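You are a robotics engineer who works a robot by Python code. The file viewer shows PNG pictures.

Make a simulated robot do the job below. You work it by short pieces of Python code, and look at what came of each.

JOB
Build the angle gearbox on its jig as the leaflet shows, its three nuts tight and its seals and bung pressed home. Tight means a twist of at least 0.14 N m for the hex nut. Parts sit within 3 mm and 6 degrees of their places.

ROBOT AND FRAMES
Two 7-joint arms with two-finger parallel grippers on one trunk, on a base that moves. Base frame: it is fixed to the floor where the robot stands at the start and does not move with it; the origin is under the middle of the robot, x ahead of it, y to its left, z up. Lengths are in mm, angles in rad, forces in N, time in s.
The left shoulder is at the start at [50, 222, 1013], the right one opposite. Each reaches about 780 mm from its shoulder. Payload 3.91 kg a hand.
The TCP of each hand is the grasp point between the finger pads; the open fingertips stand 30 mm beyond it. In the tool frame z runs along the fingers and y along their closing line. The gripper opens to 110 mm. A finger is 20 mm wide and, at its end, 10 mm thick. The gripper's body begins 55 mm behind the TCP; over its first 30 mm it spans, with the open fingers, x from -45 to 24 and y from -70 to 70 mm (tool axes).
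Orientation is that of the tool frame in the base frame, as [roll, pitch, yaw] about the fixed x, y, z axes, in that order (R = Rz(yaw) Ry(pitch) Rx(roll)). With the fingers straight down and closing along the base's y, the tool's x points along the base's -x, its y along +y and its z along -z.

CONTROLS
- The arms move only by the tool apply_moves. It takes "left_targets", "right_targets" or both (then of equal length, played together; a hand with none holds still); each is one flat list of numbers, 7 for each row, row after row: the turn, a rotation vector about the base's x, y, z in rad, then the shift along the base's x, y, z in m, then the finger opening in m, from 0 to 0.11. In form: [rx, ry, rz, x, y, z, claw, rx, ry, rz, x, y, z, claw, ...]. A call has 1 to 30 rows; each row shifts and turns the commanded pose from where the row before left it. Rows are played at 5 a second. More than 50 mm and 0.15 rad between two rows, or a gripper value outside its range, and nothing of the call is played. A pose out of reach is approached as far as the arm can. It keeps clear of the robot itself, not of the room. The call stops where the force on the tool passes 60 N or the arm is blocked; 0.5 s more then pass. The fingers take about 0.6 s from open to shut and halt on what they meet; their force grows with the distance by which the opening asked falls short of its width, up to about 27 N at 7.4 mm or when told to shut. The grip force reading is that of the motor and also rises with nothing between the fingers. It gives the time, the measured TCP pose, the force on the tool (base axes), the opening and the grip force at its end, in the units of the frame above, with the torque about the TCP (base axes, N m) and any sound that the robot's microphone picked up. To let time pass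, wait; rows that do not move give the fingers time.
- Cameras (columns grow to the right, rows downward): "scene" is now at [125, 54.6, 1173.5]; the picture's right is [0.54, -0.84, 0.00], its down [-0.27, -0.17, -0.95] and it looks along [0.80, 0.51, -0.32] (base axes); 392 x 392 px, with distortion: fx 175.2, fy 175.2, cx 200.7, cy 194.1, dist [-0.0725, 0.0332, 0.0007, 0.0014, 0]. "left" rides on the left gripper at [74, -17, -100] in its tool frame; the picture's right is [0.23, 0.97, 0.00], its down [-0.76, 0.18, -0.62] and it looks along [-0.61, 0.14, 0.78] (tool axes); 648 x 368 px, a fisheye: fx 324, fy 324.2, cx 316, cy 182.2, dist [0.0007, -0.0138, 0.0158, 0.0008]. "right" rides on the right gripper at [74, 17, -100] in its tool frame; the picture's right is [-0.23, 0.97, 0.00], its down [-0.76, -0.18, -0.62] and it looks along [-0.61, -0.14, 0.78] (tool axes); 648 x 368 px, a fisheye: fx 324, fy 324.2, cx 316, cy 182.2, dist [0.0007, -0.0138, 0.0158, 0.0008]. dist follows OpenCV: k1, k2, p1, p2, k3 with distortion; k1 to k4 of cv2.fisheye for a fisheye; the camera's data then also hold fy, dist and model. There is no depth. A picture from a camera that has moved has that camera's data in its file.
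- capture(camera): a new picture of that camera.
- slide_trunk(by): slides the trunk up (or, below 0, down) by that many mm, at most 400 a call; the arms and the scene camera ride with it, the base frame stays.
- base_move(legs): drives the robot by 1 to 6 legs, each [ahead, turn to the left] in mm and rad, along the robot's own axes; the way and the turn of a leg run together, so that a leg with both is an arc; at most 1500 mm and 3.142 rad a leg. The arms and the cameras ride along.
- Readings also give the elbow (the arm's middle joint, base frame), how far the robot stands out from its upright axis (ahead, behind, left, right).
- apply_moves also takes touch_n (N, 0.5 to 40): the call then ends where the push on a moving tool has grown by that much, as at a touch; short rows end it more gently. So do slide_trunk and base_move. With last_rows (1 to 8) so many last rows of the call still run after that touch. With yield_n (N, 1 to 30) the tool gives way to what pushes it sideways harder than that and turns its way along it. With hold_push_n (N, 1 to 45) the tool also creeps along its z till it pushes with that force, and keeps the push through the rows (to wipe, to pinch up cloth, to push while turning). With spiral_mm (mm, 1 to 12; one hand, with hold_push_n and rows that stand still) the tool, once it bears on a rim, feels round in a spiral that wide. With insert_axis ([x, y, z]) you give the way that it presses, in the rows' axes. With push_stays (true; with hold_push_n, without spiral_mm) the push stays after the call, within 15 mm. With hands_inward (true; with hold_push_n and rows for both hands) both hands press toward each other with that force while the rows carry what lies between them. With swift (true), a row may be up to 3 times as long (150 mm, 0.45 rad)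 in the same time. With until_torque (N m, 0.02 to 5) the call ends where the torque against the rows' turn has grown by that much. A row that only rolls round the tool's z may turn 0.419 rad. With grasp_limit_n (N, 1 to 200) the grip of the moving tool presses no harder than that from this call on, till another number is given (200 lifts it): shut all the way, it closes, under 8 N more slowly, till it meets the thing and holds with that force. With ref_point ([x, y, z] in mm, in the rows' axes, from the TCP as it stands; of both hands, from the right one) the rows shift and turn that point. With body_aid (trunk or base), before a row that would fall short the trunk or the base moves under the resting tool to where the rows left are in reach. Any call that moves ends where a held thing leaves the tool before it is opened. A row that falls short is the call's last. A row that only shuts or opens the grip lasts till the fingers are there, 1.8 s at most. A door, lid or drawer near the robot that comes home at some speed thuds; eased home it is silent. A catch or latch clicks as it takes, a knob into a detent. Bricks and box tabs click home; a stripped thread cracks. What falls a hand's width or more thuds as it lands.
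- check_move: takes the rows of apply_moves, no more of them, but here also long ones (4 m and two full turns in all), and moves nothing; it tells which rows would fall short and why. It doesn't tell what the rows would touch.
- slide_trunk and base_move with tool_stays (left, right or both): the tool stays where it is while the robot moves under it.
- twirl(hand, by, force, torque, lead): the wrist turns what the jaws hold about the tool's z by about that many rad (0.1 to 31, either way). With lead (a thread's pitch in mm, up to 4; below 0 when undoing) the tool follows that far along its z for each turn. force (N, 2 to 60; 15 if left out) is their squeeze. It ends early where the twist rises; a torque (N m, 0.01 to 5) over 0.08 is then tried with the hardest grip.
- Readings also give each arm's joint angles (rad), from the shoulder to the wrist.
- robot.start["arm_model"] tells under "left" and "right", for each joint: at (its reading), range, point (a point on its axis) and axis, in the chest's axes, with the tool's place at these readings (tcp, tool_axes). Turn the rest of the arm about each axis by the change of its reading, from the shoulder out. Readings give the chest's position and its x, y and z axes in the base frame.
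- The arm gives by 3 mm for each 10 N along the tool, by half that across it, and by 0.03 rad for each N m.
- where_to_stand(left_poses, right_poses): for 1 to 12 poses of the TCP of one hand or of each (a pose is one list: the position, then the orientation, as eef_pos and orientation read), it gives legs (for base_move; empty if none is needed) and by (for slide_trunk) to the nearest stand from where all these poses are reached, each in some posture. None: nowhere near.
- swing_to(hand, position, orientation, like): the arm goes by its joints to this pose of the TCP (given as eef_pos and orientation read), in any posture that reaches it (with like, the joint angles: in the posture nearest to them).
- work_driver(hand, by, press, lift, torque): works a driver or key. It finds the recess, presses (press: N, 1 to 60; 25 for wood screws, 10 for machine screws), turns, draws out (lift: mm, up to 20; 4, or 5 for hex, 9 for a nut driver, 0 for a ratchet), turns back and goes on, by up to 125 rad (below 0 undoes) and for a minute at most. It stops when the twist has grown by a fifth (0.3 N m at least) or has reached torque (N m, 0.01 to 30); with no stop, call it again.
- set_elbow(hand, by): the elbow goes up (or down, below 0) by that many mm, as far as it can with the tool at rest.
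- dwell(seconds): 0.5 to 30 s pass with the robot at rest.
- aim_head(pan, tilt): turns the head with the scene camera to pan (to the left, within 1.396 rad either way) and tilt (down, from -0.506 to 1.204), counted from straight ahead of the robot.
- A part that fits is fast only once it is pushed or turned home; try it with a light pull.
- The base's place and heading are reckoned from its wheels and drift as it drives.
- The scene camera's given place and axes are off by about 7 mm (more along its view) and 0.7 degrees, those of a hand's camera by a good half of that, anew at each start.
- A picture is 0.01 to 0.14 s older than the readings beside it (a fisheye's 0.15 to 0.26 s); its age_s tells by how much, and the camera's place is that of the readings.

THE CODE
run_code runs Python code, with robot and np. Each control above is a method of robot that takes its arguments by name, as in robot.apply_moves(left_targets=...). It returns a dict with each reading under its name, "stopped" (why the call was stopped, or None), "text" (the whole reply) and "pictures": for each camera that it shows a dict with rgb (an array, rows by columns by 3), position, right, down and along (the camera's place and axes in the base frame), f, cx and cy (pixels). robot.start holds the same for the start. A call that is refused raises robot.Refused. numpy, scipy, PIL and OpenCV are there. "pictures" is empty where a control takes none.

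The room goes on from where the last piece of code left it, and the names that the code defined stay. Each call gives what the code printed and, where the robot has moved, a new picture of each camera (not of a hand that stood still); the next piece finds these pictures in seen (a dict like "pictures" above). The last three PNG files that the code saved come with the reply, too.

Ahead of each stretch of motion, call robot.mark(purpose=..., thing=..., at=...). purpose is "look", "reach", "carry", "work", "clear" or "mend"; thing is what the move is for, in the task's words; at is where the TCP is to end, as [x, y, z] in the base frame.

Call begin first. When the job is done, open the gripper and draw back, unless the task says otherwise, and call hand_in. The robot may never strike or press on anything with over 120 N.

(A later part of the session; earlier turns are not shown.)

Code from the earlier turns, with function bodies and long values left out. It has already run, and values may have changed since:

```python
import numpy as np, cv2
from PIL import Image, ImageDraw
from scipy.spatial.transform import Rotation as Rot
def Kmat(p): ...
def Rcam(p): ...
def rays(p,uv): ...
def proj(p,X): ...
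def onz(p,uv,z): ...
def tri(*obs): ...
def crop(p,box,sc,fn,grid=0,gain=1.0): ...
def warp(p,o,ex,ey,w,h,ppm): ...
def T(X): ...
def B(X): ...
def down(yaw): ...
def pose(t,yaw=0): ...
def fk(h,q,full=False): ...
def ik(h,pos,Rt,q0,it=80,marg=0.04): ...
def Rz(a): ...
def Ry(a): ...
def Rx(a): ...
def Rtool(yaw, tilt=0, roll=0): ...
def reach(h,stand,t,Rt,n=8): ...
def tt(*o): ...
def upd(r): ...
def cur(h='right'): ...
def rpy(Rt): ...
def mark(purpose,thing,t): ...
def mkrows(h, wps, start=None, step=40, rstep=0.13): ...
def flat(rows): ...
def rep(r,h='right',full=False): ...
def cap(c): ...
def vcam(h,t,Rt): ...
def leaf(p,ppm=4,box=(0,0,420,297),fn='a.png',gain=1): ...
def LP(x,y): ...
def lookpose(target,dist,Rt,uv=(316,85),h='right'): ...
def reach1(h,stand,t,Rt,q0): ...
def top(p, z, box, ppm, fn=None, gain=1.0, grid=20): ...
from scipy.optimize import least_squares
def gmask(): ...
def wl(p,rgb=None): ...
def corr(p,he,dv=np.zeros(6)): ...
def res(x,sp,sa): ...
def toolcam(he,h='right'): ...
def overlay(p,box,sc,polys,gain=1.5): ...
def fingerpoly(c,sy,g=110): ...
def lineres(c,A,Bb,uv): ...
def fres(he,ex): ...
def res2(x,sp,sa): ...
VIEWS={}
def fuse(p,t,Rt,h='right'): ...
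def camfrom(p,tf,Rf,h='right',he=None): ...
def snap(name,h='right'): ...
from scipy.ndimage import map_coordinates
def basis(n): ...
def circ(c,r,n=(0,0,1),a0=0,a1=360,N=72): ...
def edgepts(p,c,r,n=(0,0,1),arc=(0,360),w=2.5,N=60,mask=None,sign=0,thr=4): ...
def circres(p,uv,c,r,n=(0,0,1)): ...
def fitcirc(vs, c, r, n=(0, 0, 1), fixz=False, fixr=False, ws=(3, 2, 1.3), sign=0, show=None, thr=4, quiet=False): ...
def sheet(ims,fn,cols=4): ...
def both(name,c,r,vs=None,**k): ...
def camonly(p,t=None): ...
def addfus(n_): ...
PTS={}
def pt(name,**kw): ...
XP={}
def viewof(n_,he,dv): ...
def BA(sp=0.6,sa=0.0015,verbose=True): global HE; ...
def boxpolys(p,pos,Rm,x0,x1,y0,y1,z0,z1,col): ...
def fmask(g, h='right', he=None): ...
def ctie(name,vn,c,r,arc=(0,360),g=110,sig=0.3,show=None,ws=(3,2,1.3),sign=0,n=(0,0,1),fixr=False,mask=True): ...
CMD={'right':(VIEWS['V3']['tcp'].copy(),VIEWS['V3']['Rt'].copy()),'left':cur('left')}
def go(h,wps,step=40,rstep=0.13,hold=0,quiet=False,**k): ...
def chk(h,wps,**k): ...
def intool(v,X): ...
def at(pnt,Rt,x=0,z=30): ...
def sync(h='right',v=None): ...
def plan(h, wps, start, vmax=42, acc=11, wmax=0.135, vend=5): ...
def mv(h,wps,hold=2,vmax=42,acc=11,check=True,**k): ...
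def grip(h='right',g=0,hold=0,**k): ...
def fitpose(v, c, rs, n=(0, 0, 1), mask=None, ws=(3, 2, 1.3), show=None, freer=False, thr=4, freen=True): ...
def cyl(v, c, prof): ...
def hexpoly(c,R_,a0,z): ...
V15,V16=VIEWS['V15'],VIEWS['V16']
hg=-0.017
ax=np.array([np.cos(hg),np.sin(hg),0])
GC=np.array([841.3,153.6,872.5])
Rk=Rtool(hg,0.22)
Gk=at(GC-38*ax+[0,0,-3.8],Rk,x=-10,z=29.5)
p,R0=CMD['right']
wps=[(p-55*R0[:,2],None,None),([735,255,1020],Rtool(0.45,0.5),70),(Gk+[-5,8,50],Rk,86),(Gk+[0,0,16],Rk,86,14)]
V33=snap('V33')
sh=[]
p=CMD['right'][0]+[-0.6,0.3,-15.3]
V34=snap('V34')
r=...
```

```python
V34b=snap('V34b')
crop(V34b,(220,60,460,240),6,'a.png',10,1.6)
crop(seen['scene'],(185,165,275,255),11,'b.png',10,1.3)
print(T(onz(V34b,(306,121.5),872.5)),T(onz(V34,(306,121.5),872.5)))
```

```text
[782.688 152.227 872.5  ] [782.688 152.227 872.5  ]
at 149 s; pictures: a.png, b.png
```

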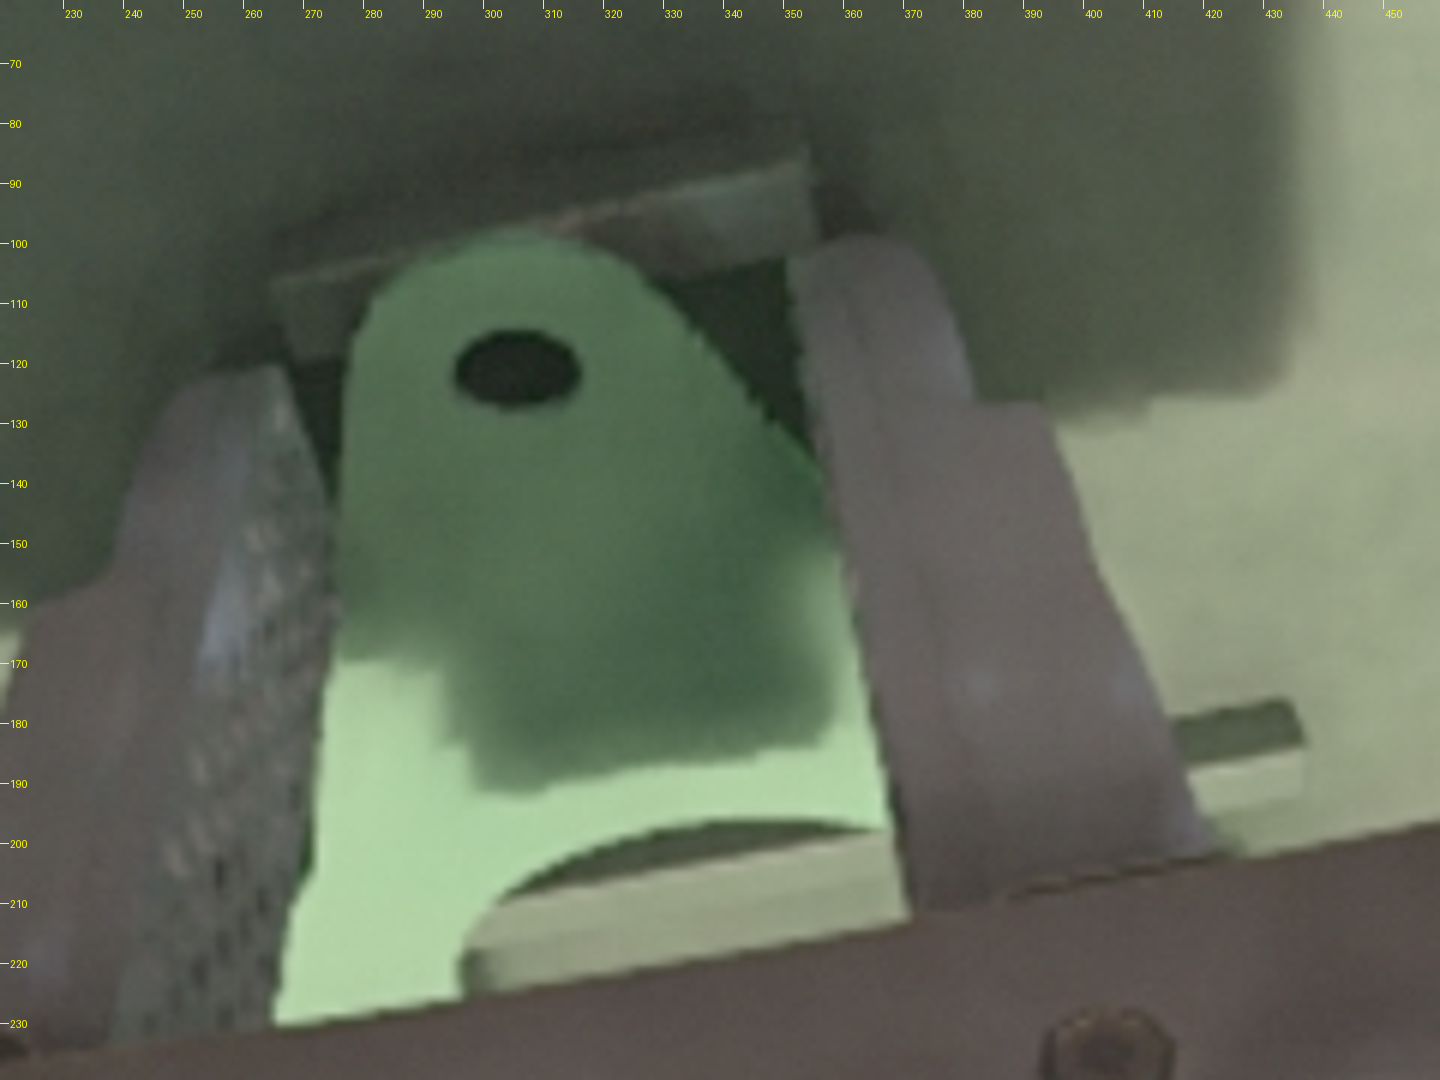

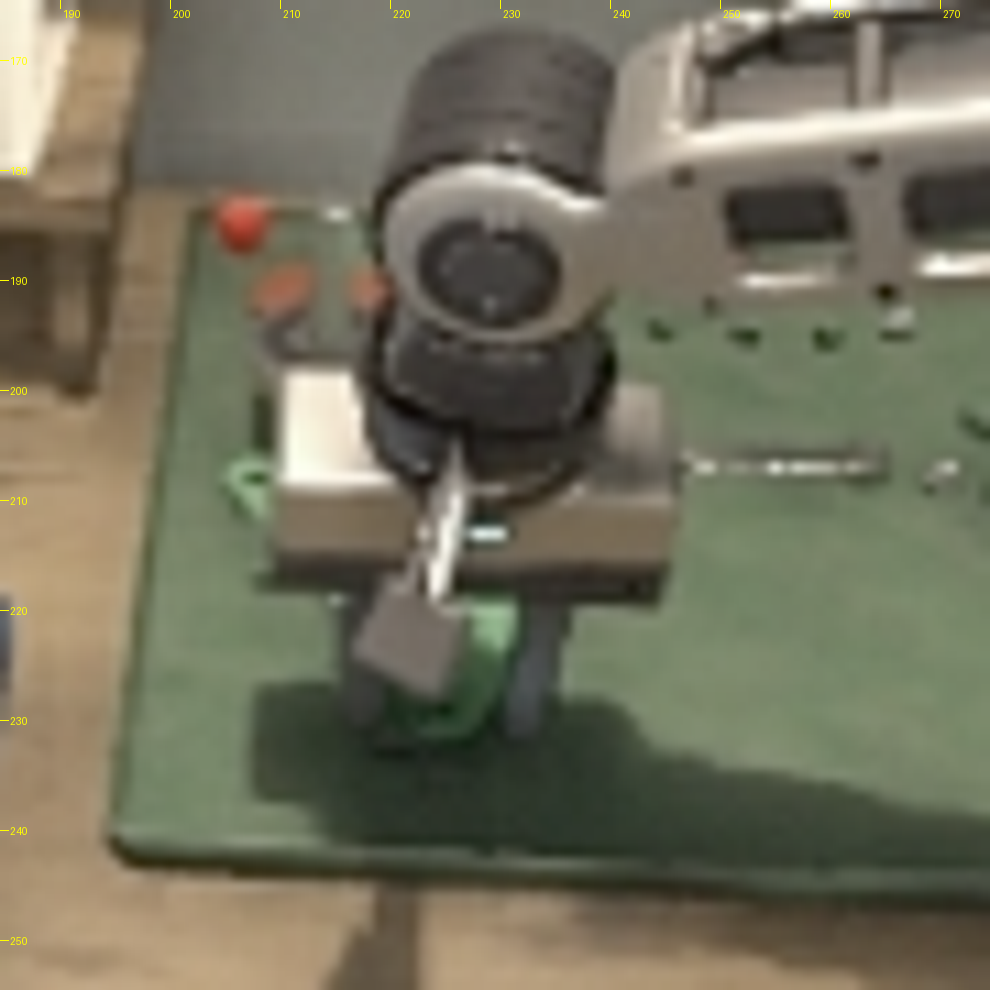

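```python
mark('mend','gasket',[850,152,930])
p,R0=CMD['right']
r=mv('right',[(None,None,52),(p+[6,0,26],None,50,14),([832,152,935],Rtool(-0.02,0.45),27)],hold=2)
V36=snap('V36'); addfus('V36'); sh=[]
crop(V36,(150,0,500,240),4,'b.png',10,1.3)
top(V36,871,(760,950,60,240),5,'a.png',1.2,10)
```

```text
[151.4] right pos [831.3 151.3 934.8] z [ 0.433 -0.011 -0.901] y [ 0.022  1.    -0.001] F [-0.6 -0.1  0. ] Tq [-0.01  0.03 -0.03] gap 26.6 grip 0.0 stop None
   q [0.925, 1.674, -1.143, 2.012, 1.082, -1.255, 1.415] elbow [ 649. -111. 1169.] right_mean force: [0.02, 0.03, 0.11] | right joints allow a turn about the tool's z of: [1.571, -4.363]
   meas-cmd [-0.7 -0.7 -0.2] [-1.  2. -2.]
at 151 s; pictures: scene, right, b.png, a.png
```

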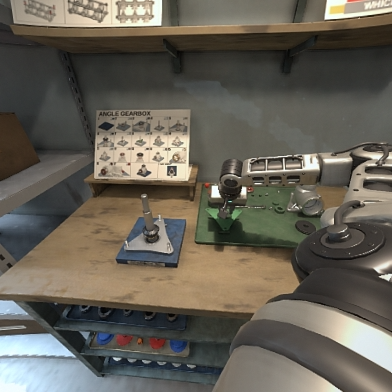

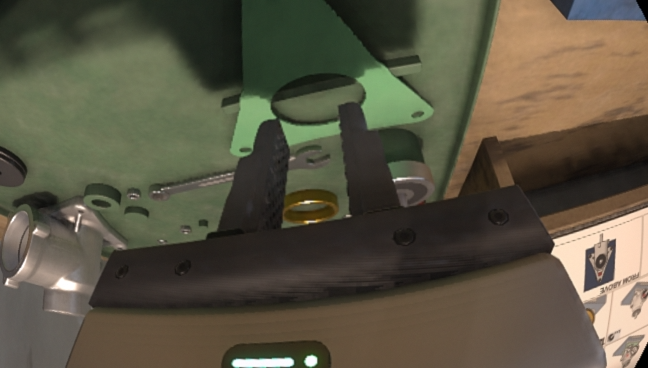

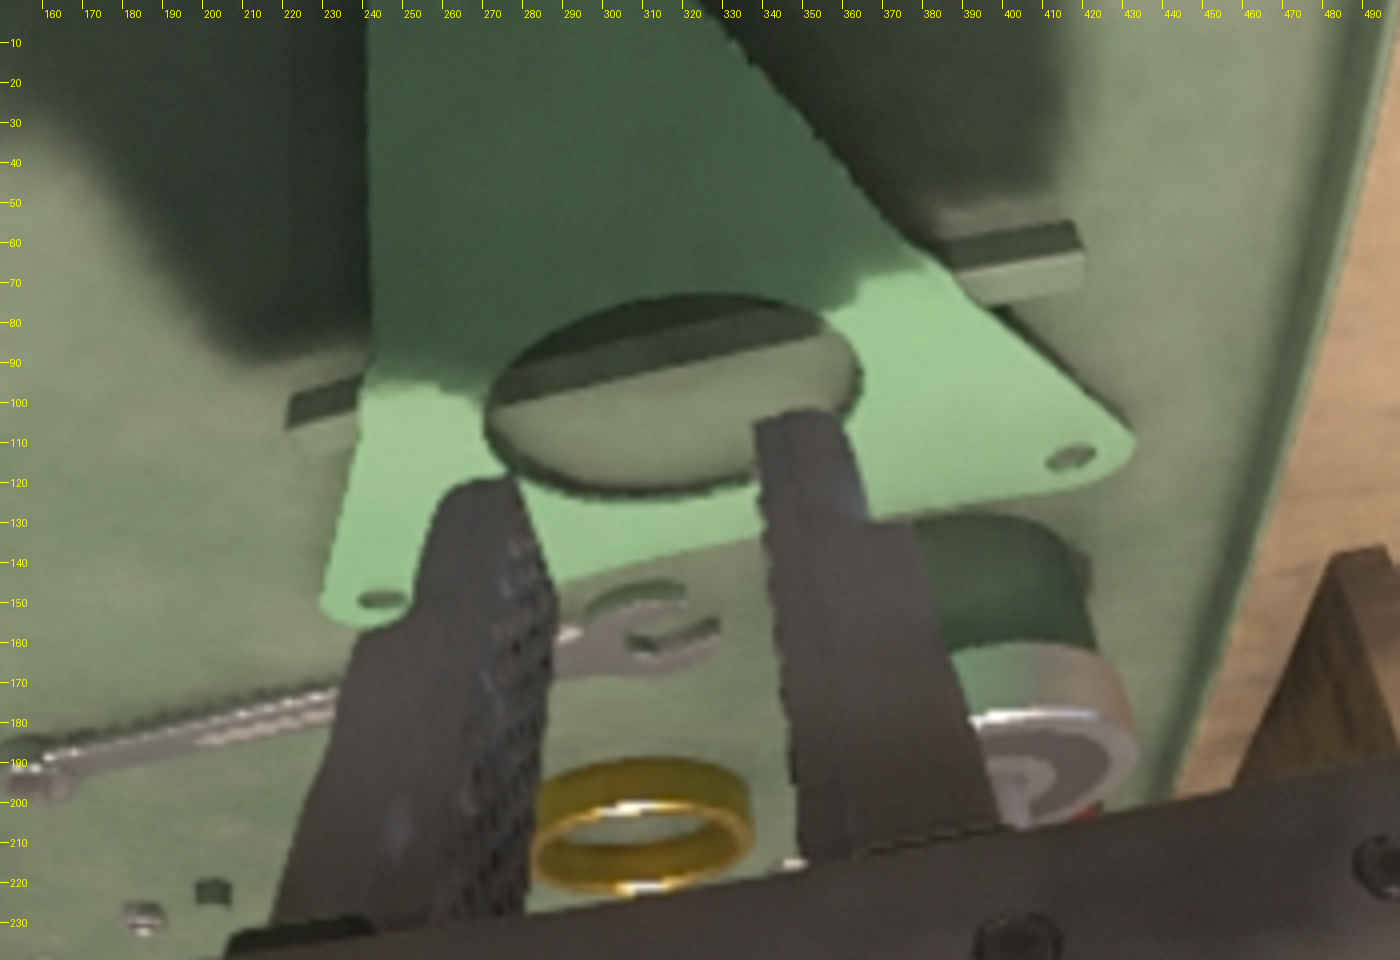

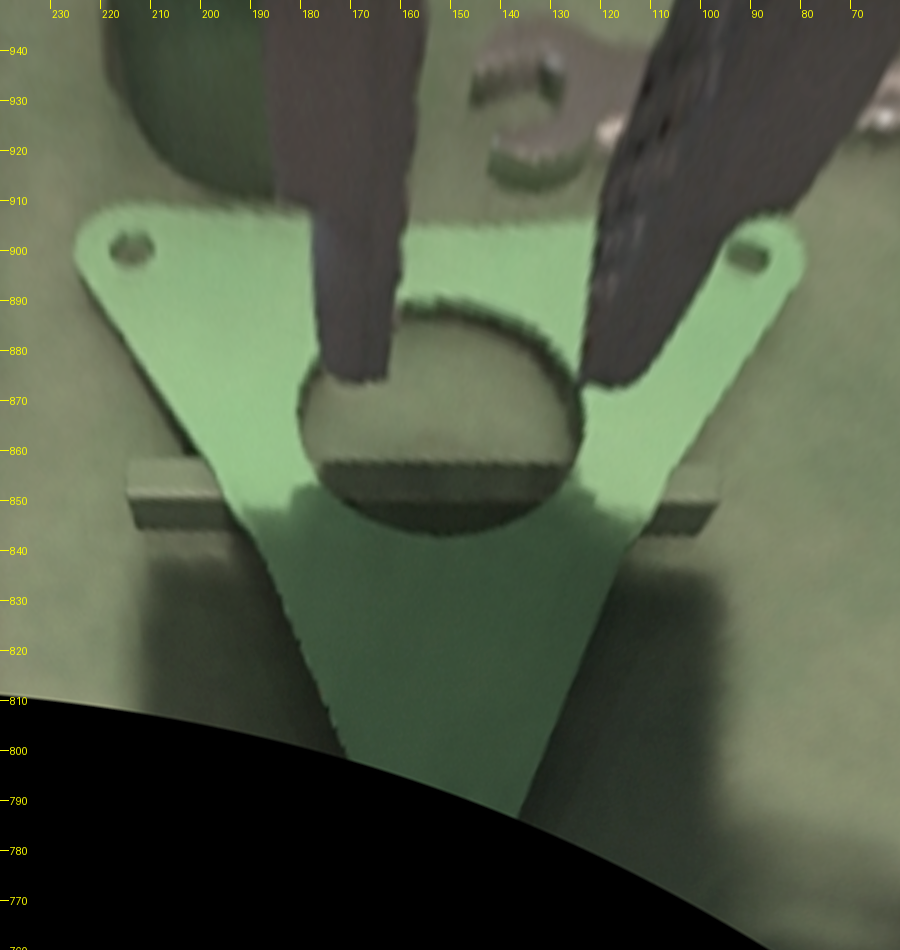

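```python
def edges_along(p,X,w,mask=None,thr=4,chan=None):
    uv=proj(p,B(X)); tg=np.gradient(uv,axis=0); nr=np.c_[tg[:,1],-tg[:,0]]; nr/=np.linalg.norm(nr,axis=1)[:,None]
    s_=np.arange(-w,w+.01,0.1); im=cv2.GaussianBlur(p['rgb'].astype(np.float32),(0,0),0.6); im=np.sqrt(im)*16; I=[];O=[]
    for k,(x,y) in enumerate(uv):
        if not(3<x<644 and 2<y<364) or (mask is not None and not mask[int(y),int(x)]): continue
        P=uv[k]+s_[:,None]*nr[k]
        g=np.stack([map_coordinates(im[...,j],[P[:,1]+.5*nr[k,1],P[:,0]+.5*nr[k,0]],order=1)-map_coordinates(im[...,j],[P[:,1]-.5*nr[k,1],P[:,0]-.5*nr[k,0]],order=1) for j in range(3)],1)
        m=np.convolve(np.linalg.norm(g,axis=1)/1.73,np.ones(5)/5,'same'); i=m.argmax()
        if 2<i<len(s_)-3 and m[i]>thr: I.append(k); O.append(P[i])
    return np.array(I,int),np.array(O).reshape(-1,2),nr[I] if I else np.zeros((0,2))
def fitmodel(v,curves,t,Rm,mask=None,ws=(4,2.5,1.5),free=(1,1,1,1,1,1),prior=None,show=None,box=None,thr=4,sc=4):
    t=np.array(t,float); free=np.array(free,float); t0=t.copy(); R0=Rm.copy()
    for w in ws:
        E=[edges_along(v,t+c@Rm.T,w,mask,thr) for c in curves]
        M=np.concatenate([c[e[0]] for c,e in zip(curves,E)]); O=np.concatenate([e[1] for e in E]); Nn=np.concatenate([e[2] for e in E])
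        def un(x): x=x*free; return t+x[:3],Rot.from_rotvec(x[3:]*.02).as_matrix()@Rm
        def fn(x):
            tt_,RR=un(x); o=((proj(v,B(tt_+M@RR.T))-O)*Nn).sum(1)
            pr=x*1e-3 if prior is None else np.r_[tt_-t0,Rot.from_matrix(RR@R0.T).as_rotvec()]/prior*0.5
            return np.r_[o,pr]
        f=least_squares(fn,np.zeros(6),loss='cauchy',f_scale=0.4); t,Rm=un(f.x)
    print('  model',t.round(2),'rpy',Rot.from_matrix(Rm).as_euler('xyz').round(3),'n',len(O),'res %.2f'%np.median(np.abs(f.fun)))
    if show is not None:
        im=overlay(v,box,sc,[(proj(v,B(t+c@Rm.T)),'red') for c in curves],1.3); d=ImageDraw.Draw(im)
        for x,y in O: X=(x-box[0]+.5)*sc;Y=(y-box[1]+.5)*sc; d.ellipse([X-1,Y-1,X+1,Y+1],fill='cyan')
        show.append(im)
    return t,Rm
def seg(a,b,n=24): return np.linspace(np.r_[a,0],np.r_[b,0],n)
# outline from the level gasket in V33 and V2
Rg0=Rz(-0.016)
def outline(v,c,a,b,mask):
    X=c+seg(a,b,30)@Rg0.T; I,O,_=edges_along(v,X,4,mask); P=(T(onz(v,O,c[2]))-c)@Rg0; k=np.polyfit(P[:,0],P[:,1],1) if abs(a[0]-b[0])>20 else np.polyfit(P[:,1],P[:,0],1); return k.round(3),len(I)
for v,c,m in((VIEWS['V33'],np.array([840.41,152.96,872.5]),fmask(86)),(VIEWS['V16'],GC,None)):
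    print([outline(v,c,(-85,s_*15),(-40,s_*33),m) for s_ in(1,-1)],[outline(v,c,(-25,s_*40),(25,s_*68),m) for s_ in(1,-1)])
print([outline(VIEWS['V16'],GC,(47.5,s_*12),(52,s_*58),None) for s_ in(1,-1)])
```

```text
[(array([ 0.395, 47.791]), 30), (array([ -0.393, -47.884]), 29)] [(array([ 0.533, 53.273]), 5), (array([ -0.583, -53.57 ]), 30)]
[(array([ 0.387, 47.842]), 30), (array([ -0.391, -47.838]), 30)] [(array([ 0.6  , 54.703]), 30), (array([ -0.589, -53.78 ]), 30)]
[(array([ 0.093, 45.904]), 30), (array([-0.097, 46.144]), 30)]
at 151 s; pictures: none, as the robot has not moved
```

```python
GCV=[circ([0,0,0],28.7,N=60),circ([-88.5,0,0],4.5,N=16),circ([-88.5,0,0],12,a0=115,a1=245,N=14)]
for s_ in(1,-1):
    GCV+=[circ([40,s_*64.1,0],4.5,N=16),seg((-88,s_*(47.85-88*.392)),(-36,s_*(47.85-36*.392))),seg((-26,s_*(54-26*.59)),(32,s_*(54+32*.59))),seg((46+.095*12,s_*12),(46+.095*60,s_*60),16),circ([40,s_*64.1,0],12,a0=0,a1=s_*115,N=12)]
sh=[]
fitmodel(VIEWS['V33'],GCV,[840.4,153,872.5],Rz(-.016),fmask(86))
tg,Rgk=fitmodel(V36,GCV,[870.5,152,870.8],Rz(-.016)@Ry(0.125),fmask(27),show=sh,box=(200,0,460,180),sc=5,ws=(5,3,1.5))
sheet(sh,'a.png')
Ri=Rtool(-0.016,0.65); Gi=at(tg+[0,0,-6.3],Ri,x=10,z=29.5); print(Gi)
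Rp=Rz(np.pi-0.008)@Rtool(-0.016,0.77)
Hk=at([703.5,386.2,1066],Rp,x=10,z=29.5)
print(chk('right',[(Gi,Ri,None),(Gi+[-20,0,60],None,None),([770,260,1060],Rtool(1.5,0.75),None),(Hk,Rp,None),(Hk-[0,0,125],None,None)]))
```

```text
model [840.88 152.89 871.87] rpy [ 0.001  0.001 -0.013] n 164 res 0.22
  model [867.61 151.9  870.74] rpy [-0.001  0.134 -0.015] n 176 res 0.19
[857.72  152.06  893.974]
True
at 151 s; pictures: scene, a.png
```

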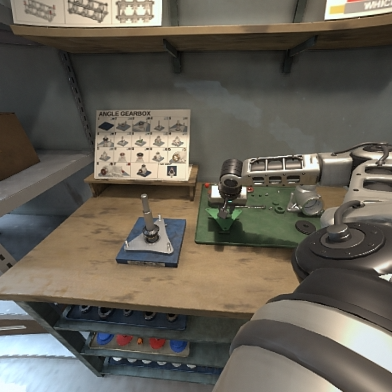

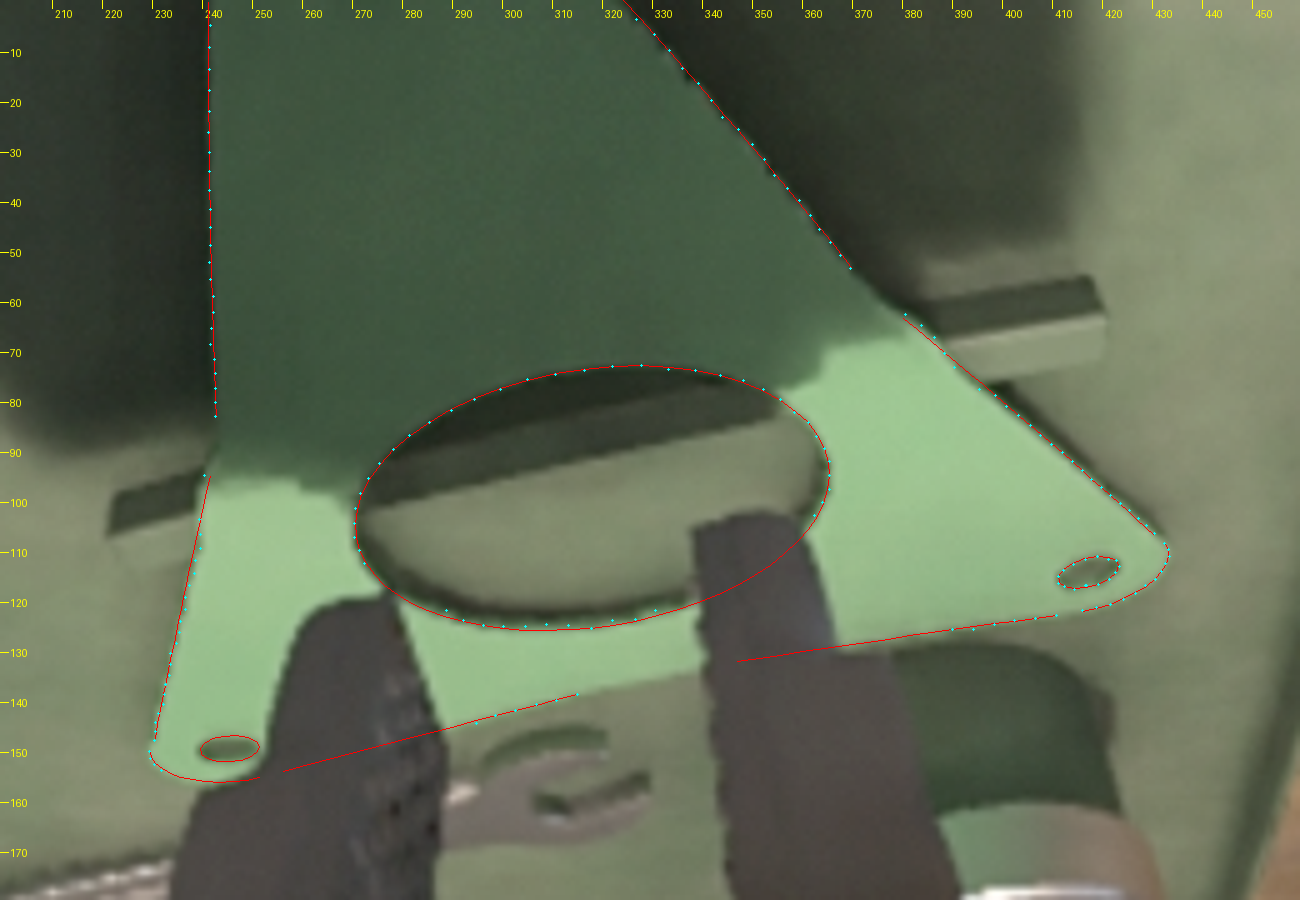

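```python
sync('right',V36)
Ri=Rtool(-0.015,0.64); Gi=at(tg+[0,0,-6.4],Ri,x=10,z=29.5)
mark('reach','gasket',Gi)
r=mv('right',[(Gi+[0,0,12],Ri,27,14)],hold=0,quiet=True)
r=go('right',[(Gi,Ri,27,4)],touch_n=3)
r=go('right',[(None,None,33),(None,None,37),(None,None,43)],hold=2); V37=snap('V37')
crop(V37,(130,0,500,240),4,'a.png',10,1.3)
```

```text
[153.8] right pos [858.9 152.1 894.4] z [ 0.596 -0.007 -0.803] y [0.013 1.    0.001] F [-1.4 -0.2  0.5] Tq [ 0.    0.03 -0.01] gap 26.6 grip 0.1 stop None
   q [0.833, 1.613, -1.23, 1.969, 0.744, -1.119, 1.606] elbow [ 656.  -96. 1155.] right joints allow a turn about the tool's z of: [1.396, -4.538]
   meas-cmd [0.9 0.1 0.4] [1. 2. 2.]
[160.0] right pos [858.1 152.  895.5] z [ 0.595 -0.01  -0.804] y [0.018 1.    0.001] F [-0.  -0.1  0.4] Tq [ 0.01 -0.   -0.01] gap 38.4 grip 0.1 stop None
   q [0.834, 1.613, -1.229, 1.969, 0.745, -1.126, 1.609] elbow [ 656.  -96. 1155.] right_mean force: [-0.02, 0.02, -0.1] | right joints allow a turn about the tool's z of: [1.396, -4.538]
   meas-cmd [ 0.1 -0.1  1.5] [ 1.  3. -3.]
at 160 s; pictures: scene, right, a.png
```

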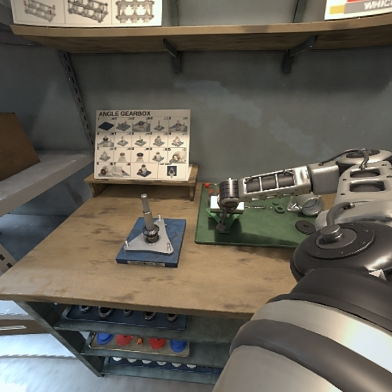

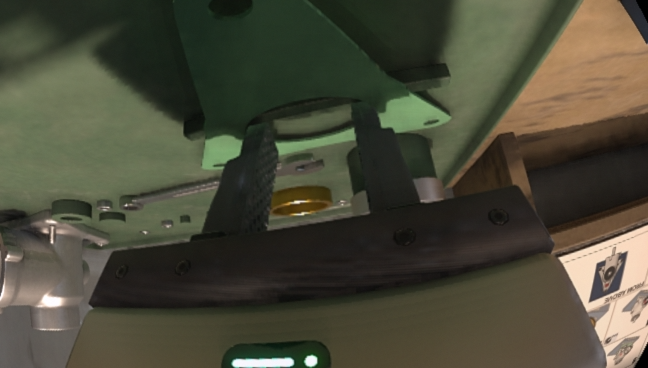

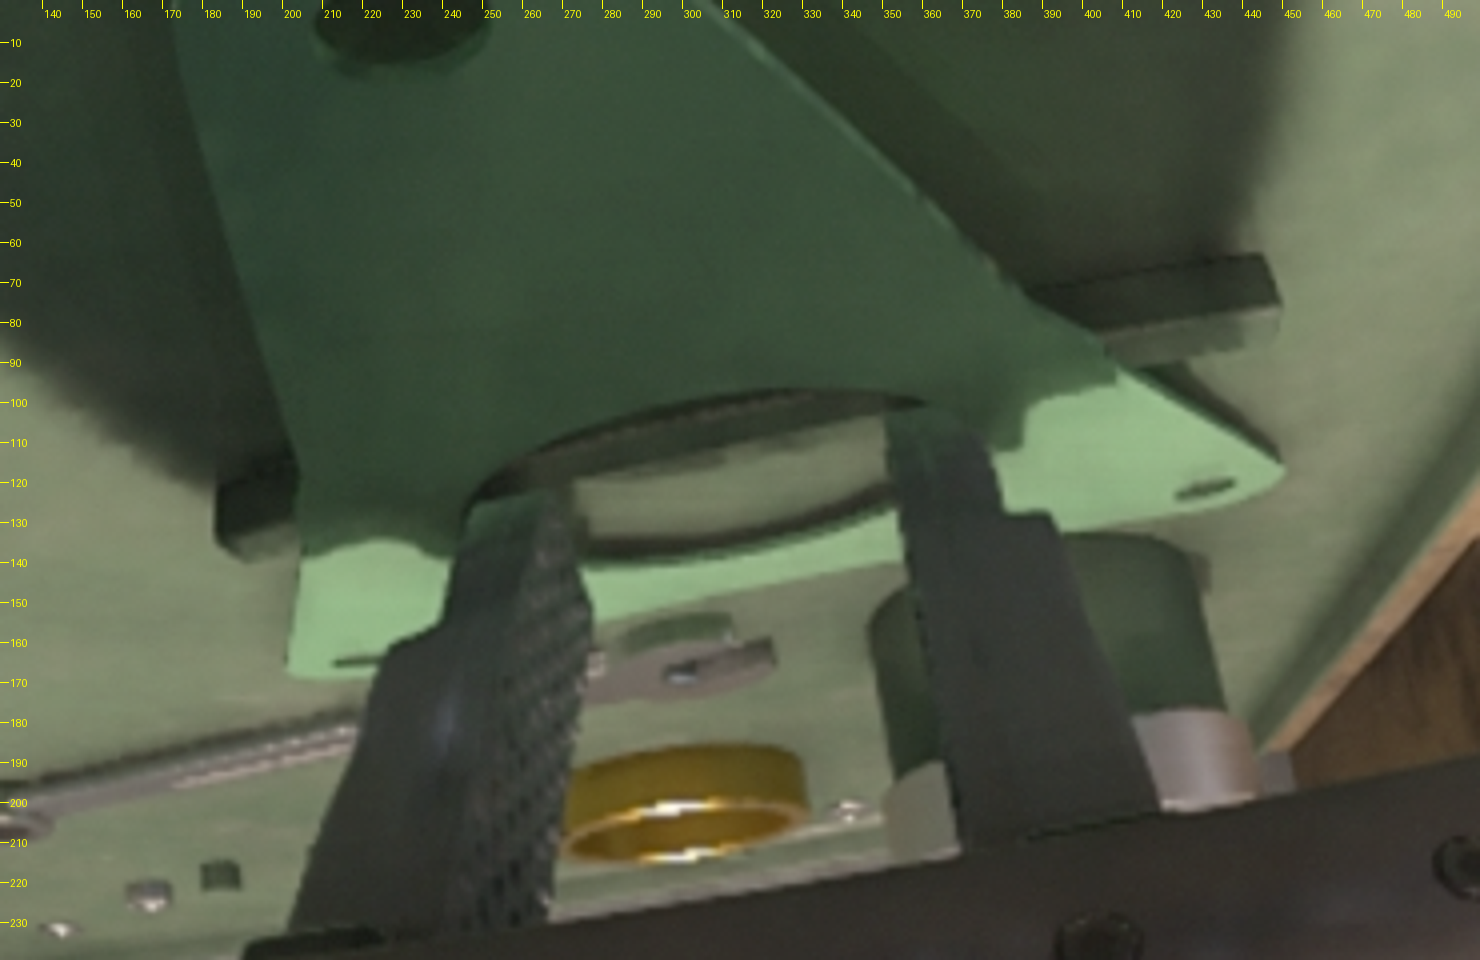

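```python
sh=[]
t37,R37=fitmodel(V37,GCV,tg,Rgk,fmask(38.4),show=sh,box=(150,0,470,180),sc=4.5,ws=(5,3,1.5))
mark('carry','gasket',[713,386,972])
Rl=Rtool(-0.015,0.64+0.134); P=at(tg+[-4,0,-6.4+24],Rl,x=10,z=29.5)
r=mv('right',[(CMD['right'][0]+[-1,0,8],None,None,6),(P,Rl,None,8)],hold=0,check=False)
r=upd(robot.dwell(seconds=0.5))
V38=snap('V38')
Rrel=V37['Rt'].T@R37; trel=intool(V37,t37)
t38,R38=fitmodel(V38,GCV,V38['tcp']+V38['Rt']@trel,V38['Rt']@Rrel,fmask(38.4),show=sh,box=(150,0,470,180),sc=4.5,ws=(5,3,1.5))
print(trel,intool(V38,t38)); sheet(sh,'a.png',1)
```

```text
model [867.12 151.98 872.65] rpy [-0.004  0.135 -0.02 ] n 161 res 0.23
[161.7] right pos [852.1 153.  915.3] z [ 0.698 -0.008 -0.716] y [0.018 1.    0.006] F [ 0.1 -0.4 -0.1] Tq [0.   0.01 0.  ] gap 38.4 grip 0.0 stop None
   q [0.826, 1.646, -1.232, 2.079, 0.578, -1.187, 1.735] elbow [ 651. -107. 1164.] right joints allow a turn about the tool's z of: [1.222, -4.712]
   meas-cmd [ 1.9  0.8 -1.1] [ 6.  2. -3.]
  model [863.48 153.   893.64] rpy [-0.001 -0.003 -0.018] n 159 res 0.27
[ 6.823  0.007 23.715] [ 6.796 -0.128 24.088]
at 162 s; pictures: scene, right, a.png
```

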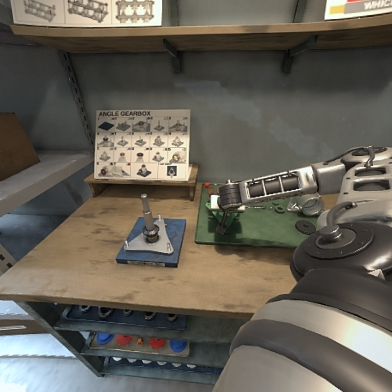

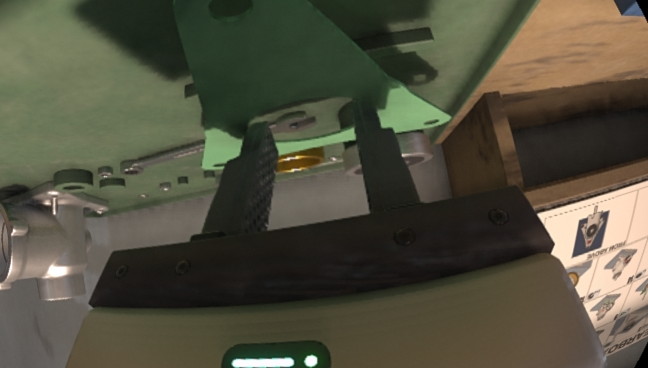

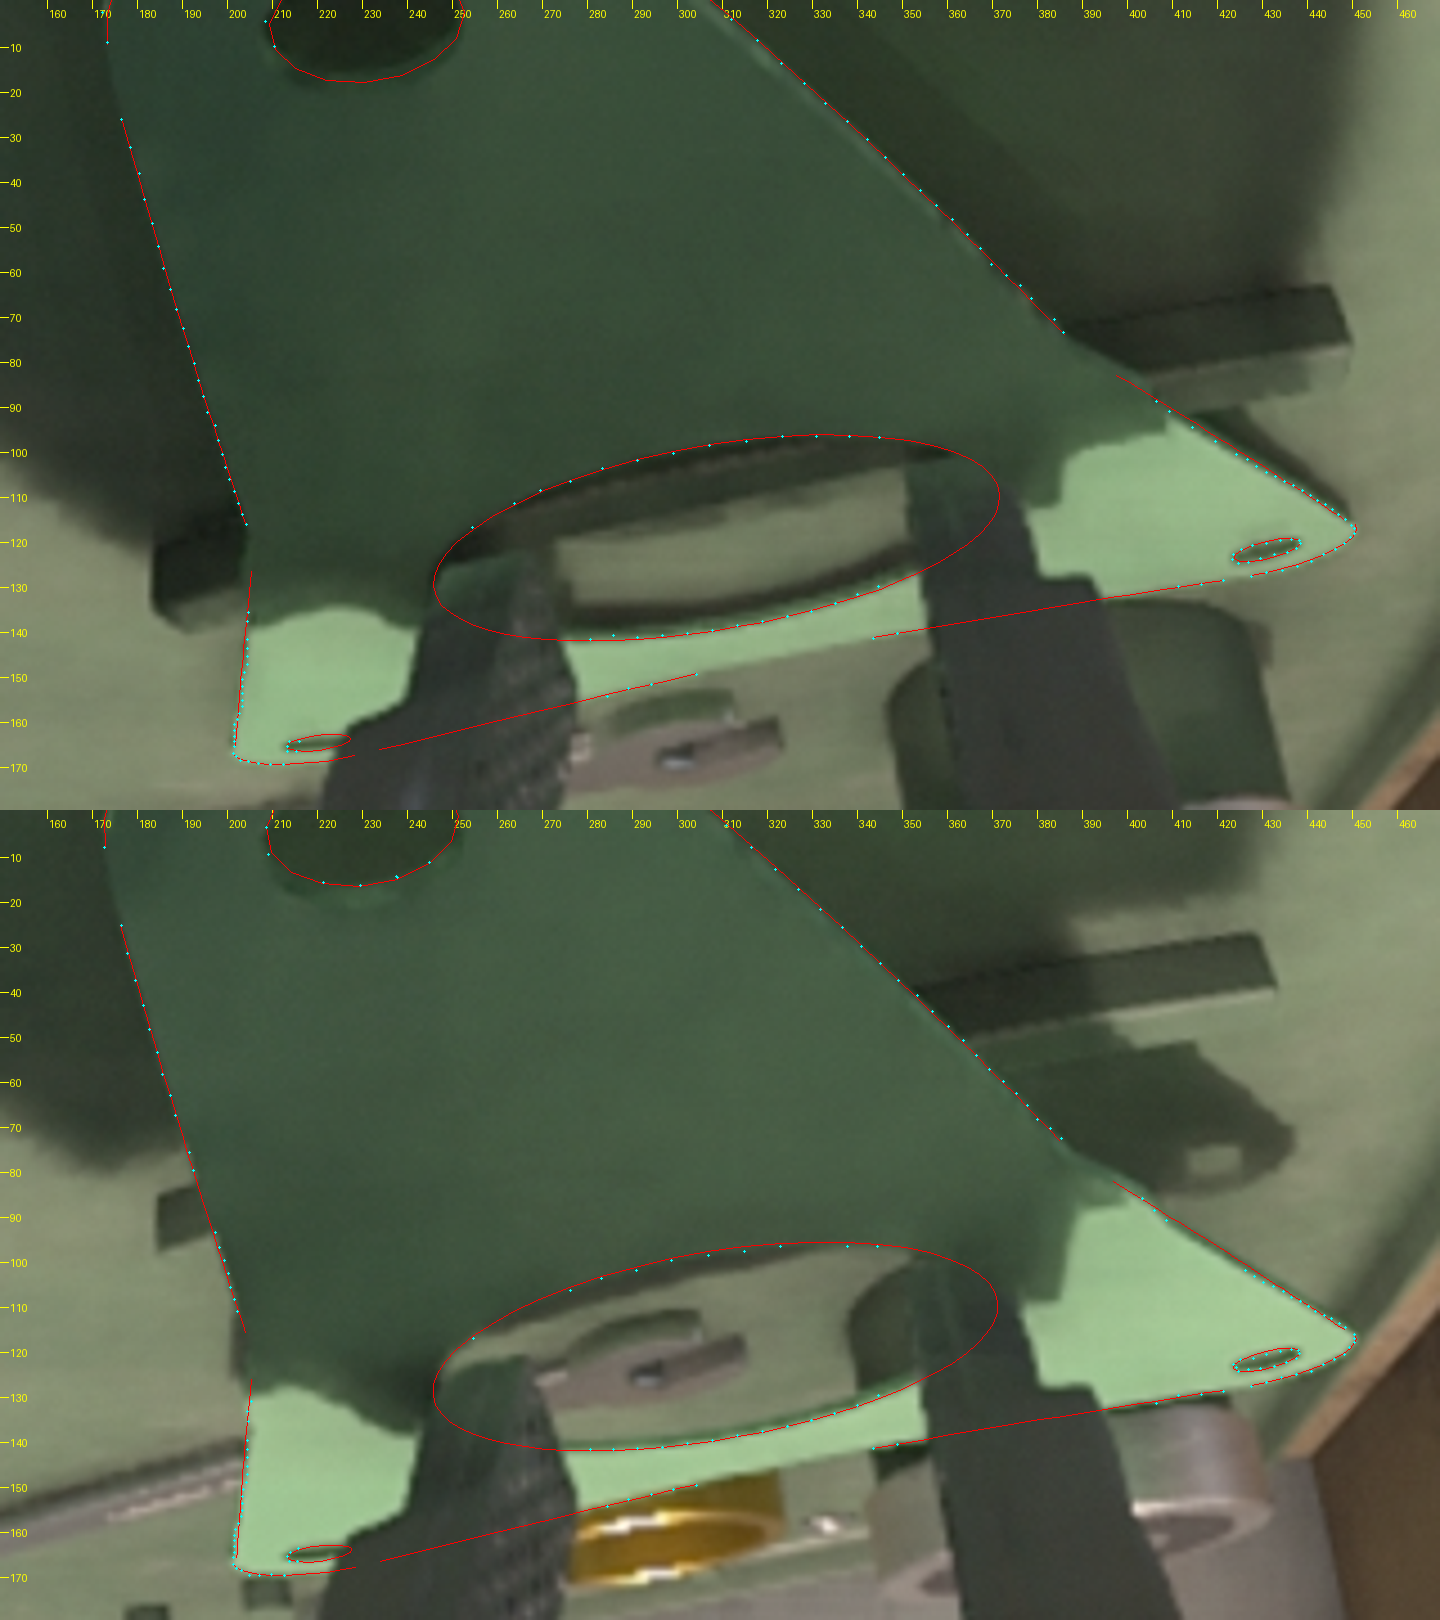

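```python
sync('right',V38); trel=intool(V38,t38); Rrel=V38['Rt'].T@R38
def gpose(c,hd,gap=None,sp=None):
    Rt=Rz(hd)@Rrel.T; w=(np.array(c,float)-Rt@trel,Rt,gap); return w+((sp,) if sp else ())
HP=-0.024
wps=[gpose([845,165,965],0.15),gpose([800,240,1074],1.45),gpose([715,375,1076],2.9),gpose([703.5,386.2,1070],np.pi+HP,None,20),gpose([703.5,386.2,1003],np.pi+HP,None,14)]
r=mv('right',wps,hold=0); r=upd(robot.dwell(seconds=0.5)); V39=snap('V39'); addfus('V39'); sh=[]
t39,R39=fitmodel(V39,GCV,V39['tcp']+V39['Rt']@trel,V39['Rt']@Rrel,fmask(38.4),show=sh,box=(100,0,520,200),sc=3.8,ws=(4,2,1.5))
print(intool(V39,t39)); sheet(sh,'a.png',1)
for k in('sR','sL'): print(k,proj(V39,B(XP[k])))
```

```text
[171.9] right pos [ 715.1  386.6 1026.5] z [-0.7    0.018 -0.714] y [-0.025 -1.    -0.001] F [ 1.2  0.3 -0.1] Tq [ 0.    0.   -0.01] gap 38.5 grip 0.1 stop None
   q [1.587, 0.799, -1.562, 1.011, 2.304, -1.876, -1.862] elbow [ 706.  131. 1154.] right joints allow a turn about the tool's z of: [5.061, -1.222]
   meas-cmd [-0.2  0.7  1.4] [ 7.  9. -1.]
  model [ 701.82  385.7  1003.4 ] rpy [-0.007  0.004  3.111] n 162 res 0.30
[ 7.157 -0.28  24.727]
sR [[396.256  10.352]]
sL [[213.522  54.363]]
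at 172 s; pictures: scene, right, a.png
```

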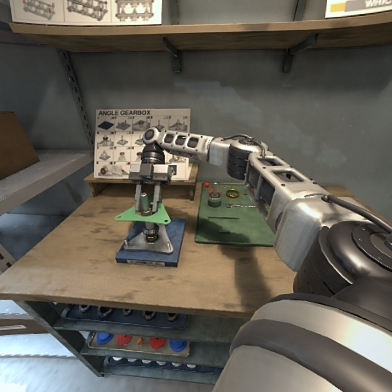

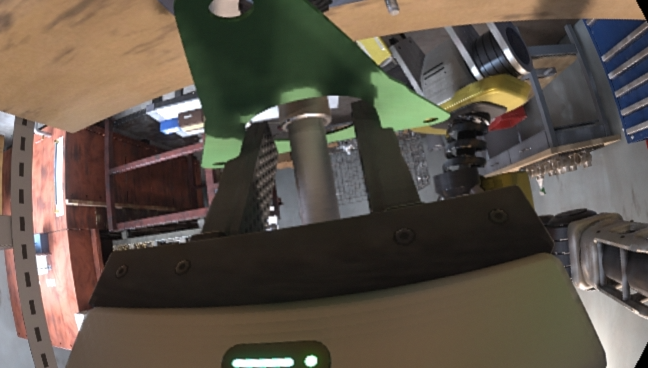

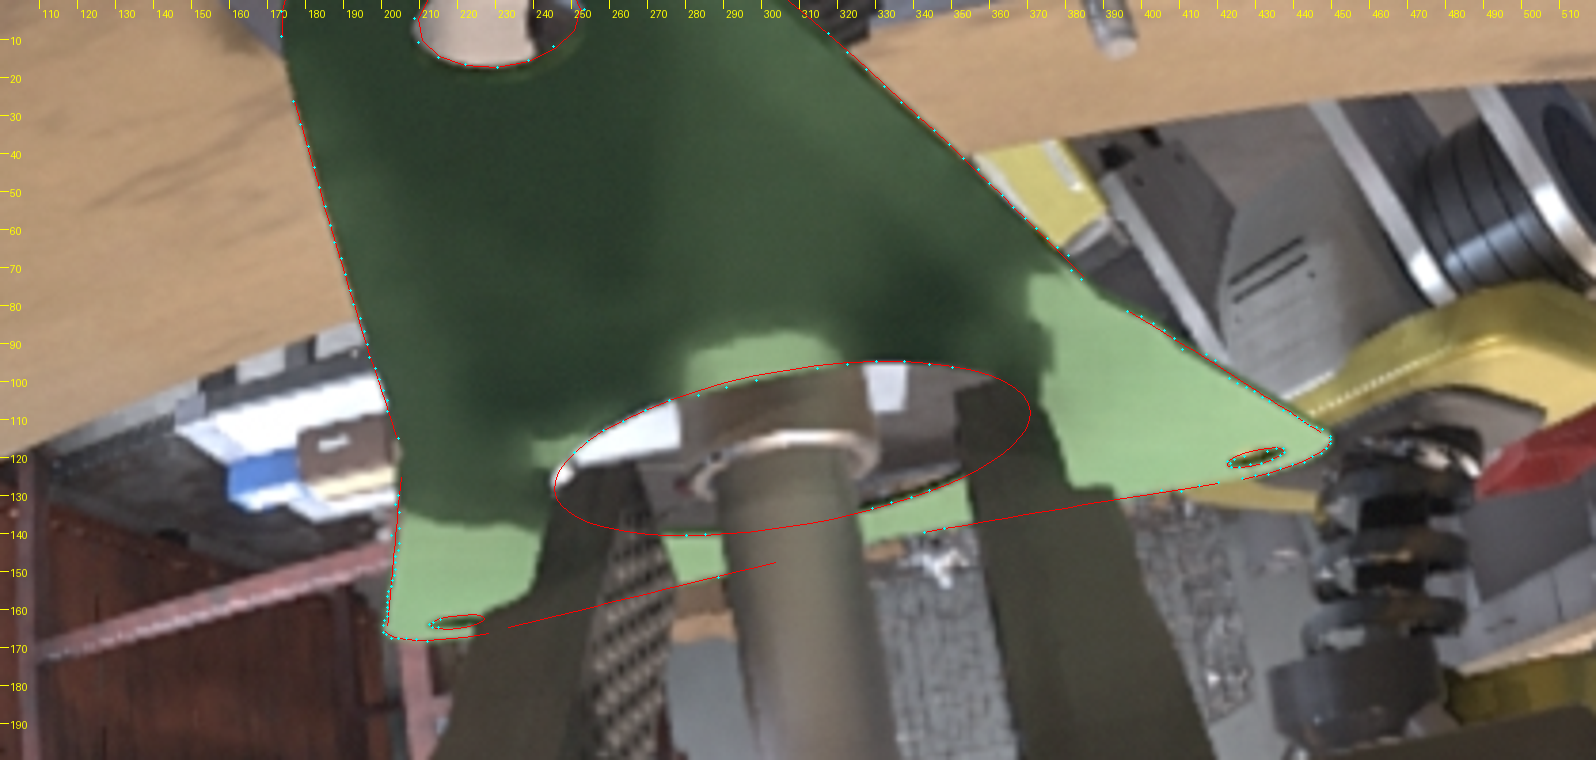

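```python
pt('sR',V39=(393.8,11.7))
BA(verbose=False)
for k in('sR','sL','sA','brgJ'): print(k,XP[k].round(1),[round(float(np.linalg.norm(proj(VIEWS[o[0]],B(XP[k]))[0]-o[1])),1) for o in PTS[k]])
V39=VIEWS['V39']; print(V39['tcp']); sh=[]
t39,R39=fitmodel(V39,GCV,t39,R39,fmask(38.4),ws=(2,1.5))
print('holes',(t39+np.array([[-88.5,0,0],[40,64.1,0],[40,-64.1,0]])@R39.T).round(1))
overlay(V39,(265,85,345,215),7,cyl(V39,np.array([703.5,386.2]),[(12,990,1004.5),(8.5,1005,1056)]),1.3).save('a.png')
```

```text
HE [ 1.58  2.9  -4.65] [-3.8 -2.2  3.4] sd [0.18 0.31 0.31 1.21 0.93 0.7 ] ex [-0.35 -0.71  0.82] rms 0.43
sR [661.2 323.9 926. ] [0.2, 0.4, 0.7, 0.8, 0.6]
sL [664.2 449.5 926.4] [0.4, 0.6, 1.2, 0.2]
sA [790.2 383.6 926. ] [0.2, 0.2]
brgJ [703.3 386.3 896.6] [0.3, 0.2, 0.7, 0.1]
[ 714.231  384.119 1025.998]
  model [ 702.54  384.97 1003.61] rpy [-0.005  0.01   3.115] n 114 res 0.23
holes [[ 791.   382.6 1004.5]
 [ 660.8  322.  1002.9]
 [ 664.3  450.1 1003.5]]
at 172 s; pictures: a.png
```

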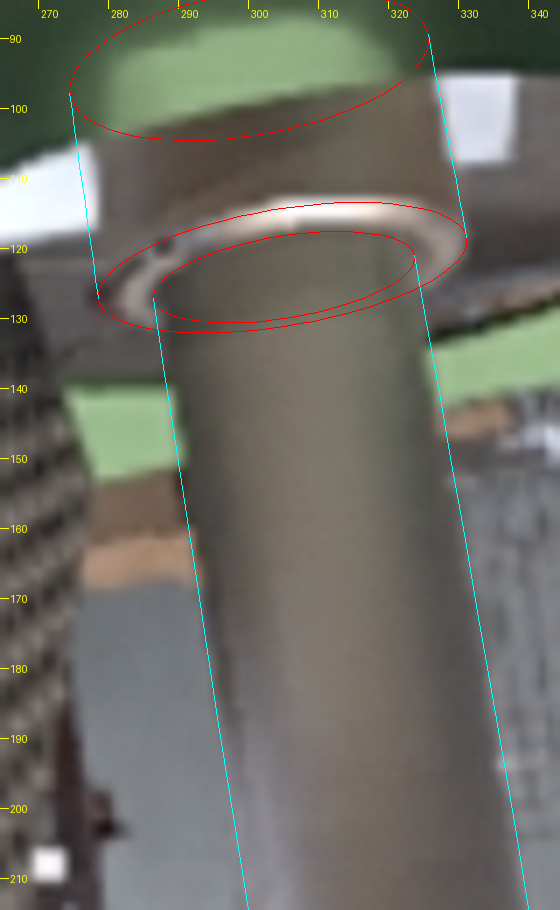

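```python
p=CMD['right'][0]+[0.6,1.1,0]
r=mv('right',[(p+[0,0,-56],None,None,12)],hold=0,acc=5); r=upd(robot.dwell(seconds=0.5)); V40=snap('V40'); addfus('V40'); sh=[]
tr=intool(V39,t39); Rr=V39['Rt'].T@R39
t40,R40=fitmodel(V40,GCV,V40['tcp']+V40['Rt']@tr,V40['Rt']@Rr,fmask(38.4),show=sh,box=(100,0,520,200),sc=3.8,ws=(3,2,1.5))
print(intool(V40,t40)); sheet(sh,'a.png',1)
print('holes',(t40+np.array([[-88.5,0,0],[40,64.1,0],[40,-64.1,0]])@R40.T).round(1))
for k in('sR','sL'): print(k,proj(V40,B(XP[k])))
overlay(V40,(265,85,345,215),7,cyl(V40,np.array([703.5,386.1]),[(12,940,1004.5)]),1.3).save('b.png')
```

```text
[174.1] right pos [716.1 385.4 967.4] z [-0.697  0.018 -0.717] y [-0.025 -1.    -0.   ] F [ 0.3  0.1 -0.2] Tq [0.01 0.01 0.  ] gap 38.5 grip 0.0 stop None
   q [1.471, 0.787, -1.576, 0.988, 2.262, -1.789, -1.955] elbow [ 706.  131. 1133.] right joints allow a turn about the tool's z of: [5.236, -1.047]
   meas-cmd [ 0.1 -1.6 -1.7] [ 6.  5. -2.]
  model [703.79 385.14 946.44] rpy [-0.007  0.013  3.11 ] n 152 res 0.21
[ 7.097 -0.059 24.318]
holes [[792.2 382.3 947.6]
 [661.8 322.3 945.5]
 [665.8 450.5 946.4]]
sR [[419.171  89.844]]
sL [[219.263 132.636]]
at 175 s; pictures: scene, right, a.png, b.png
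```

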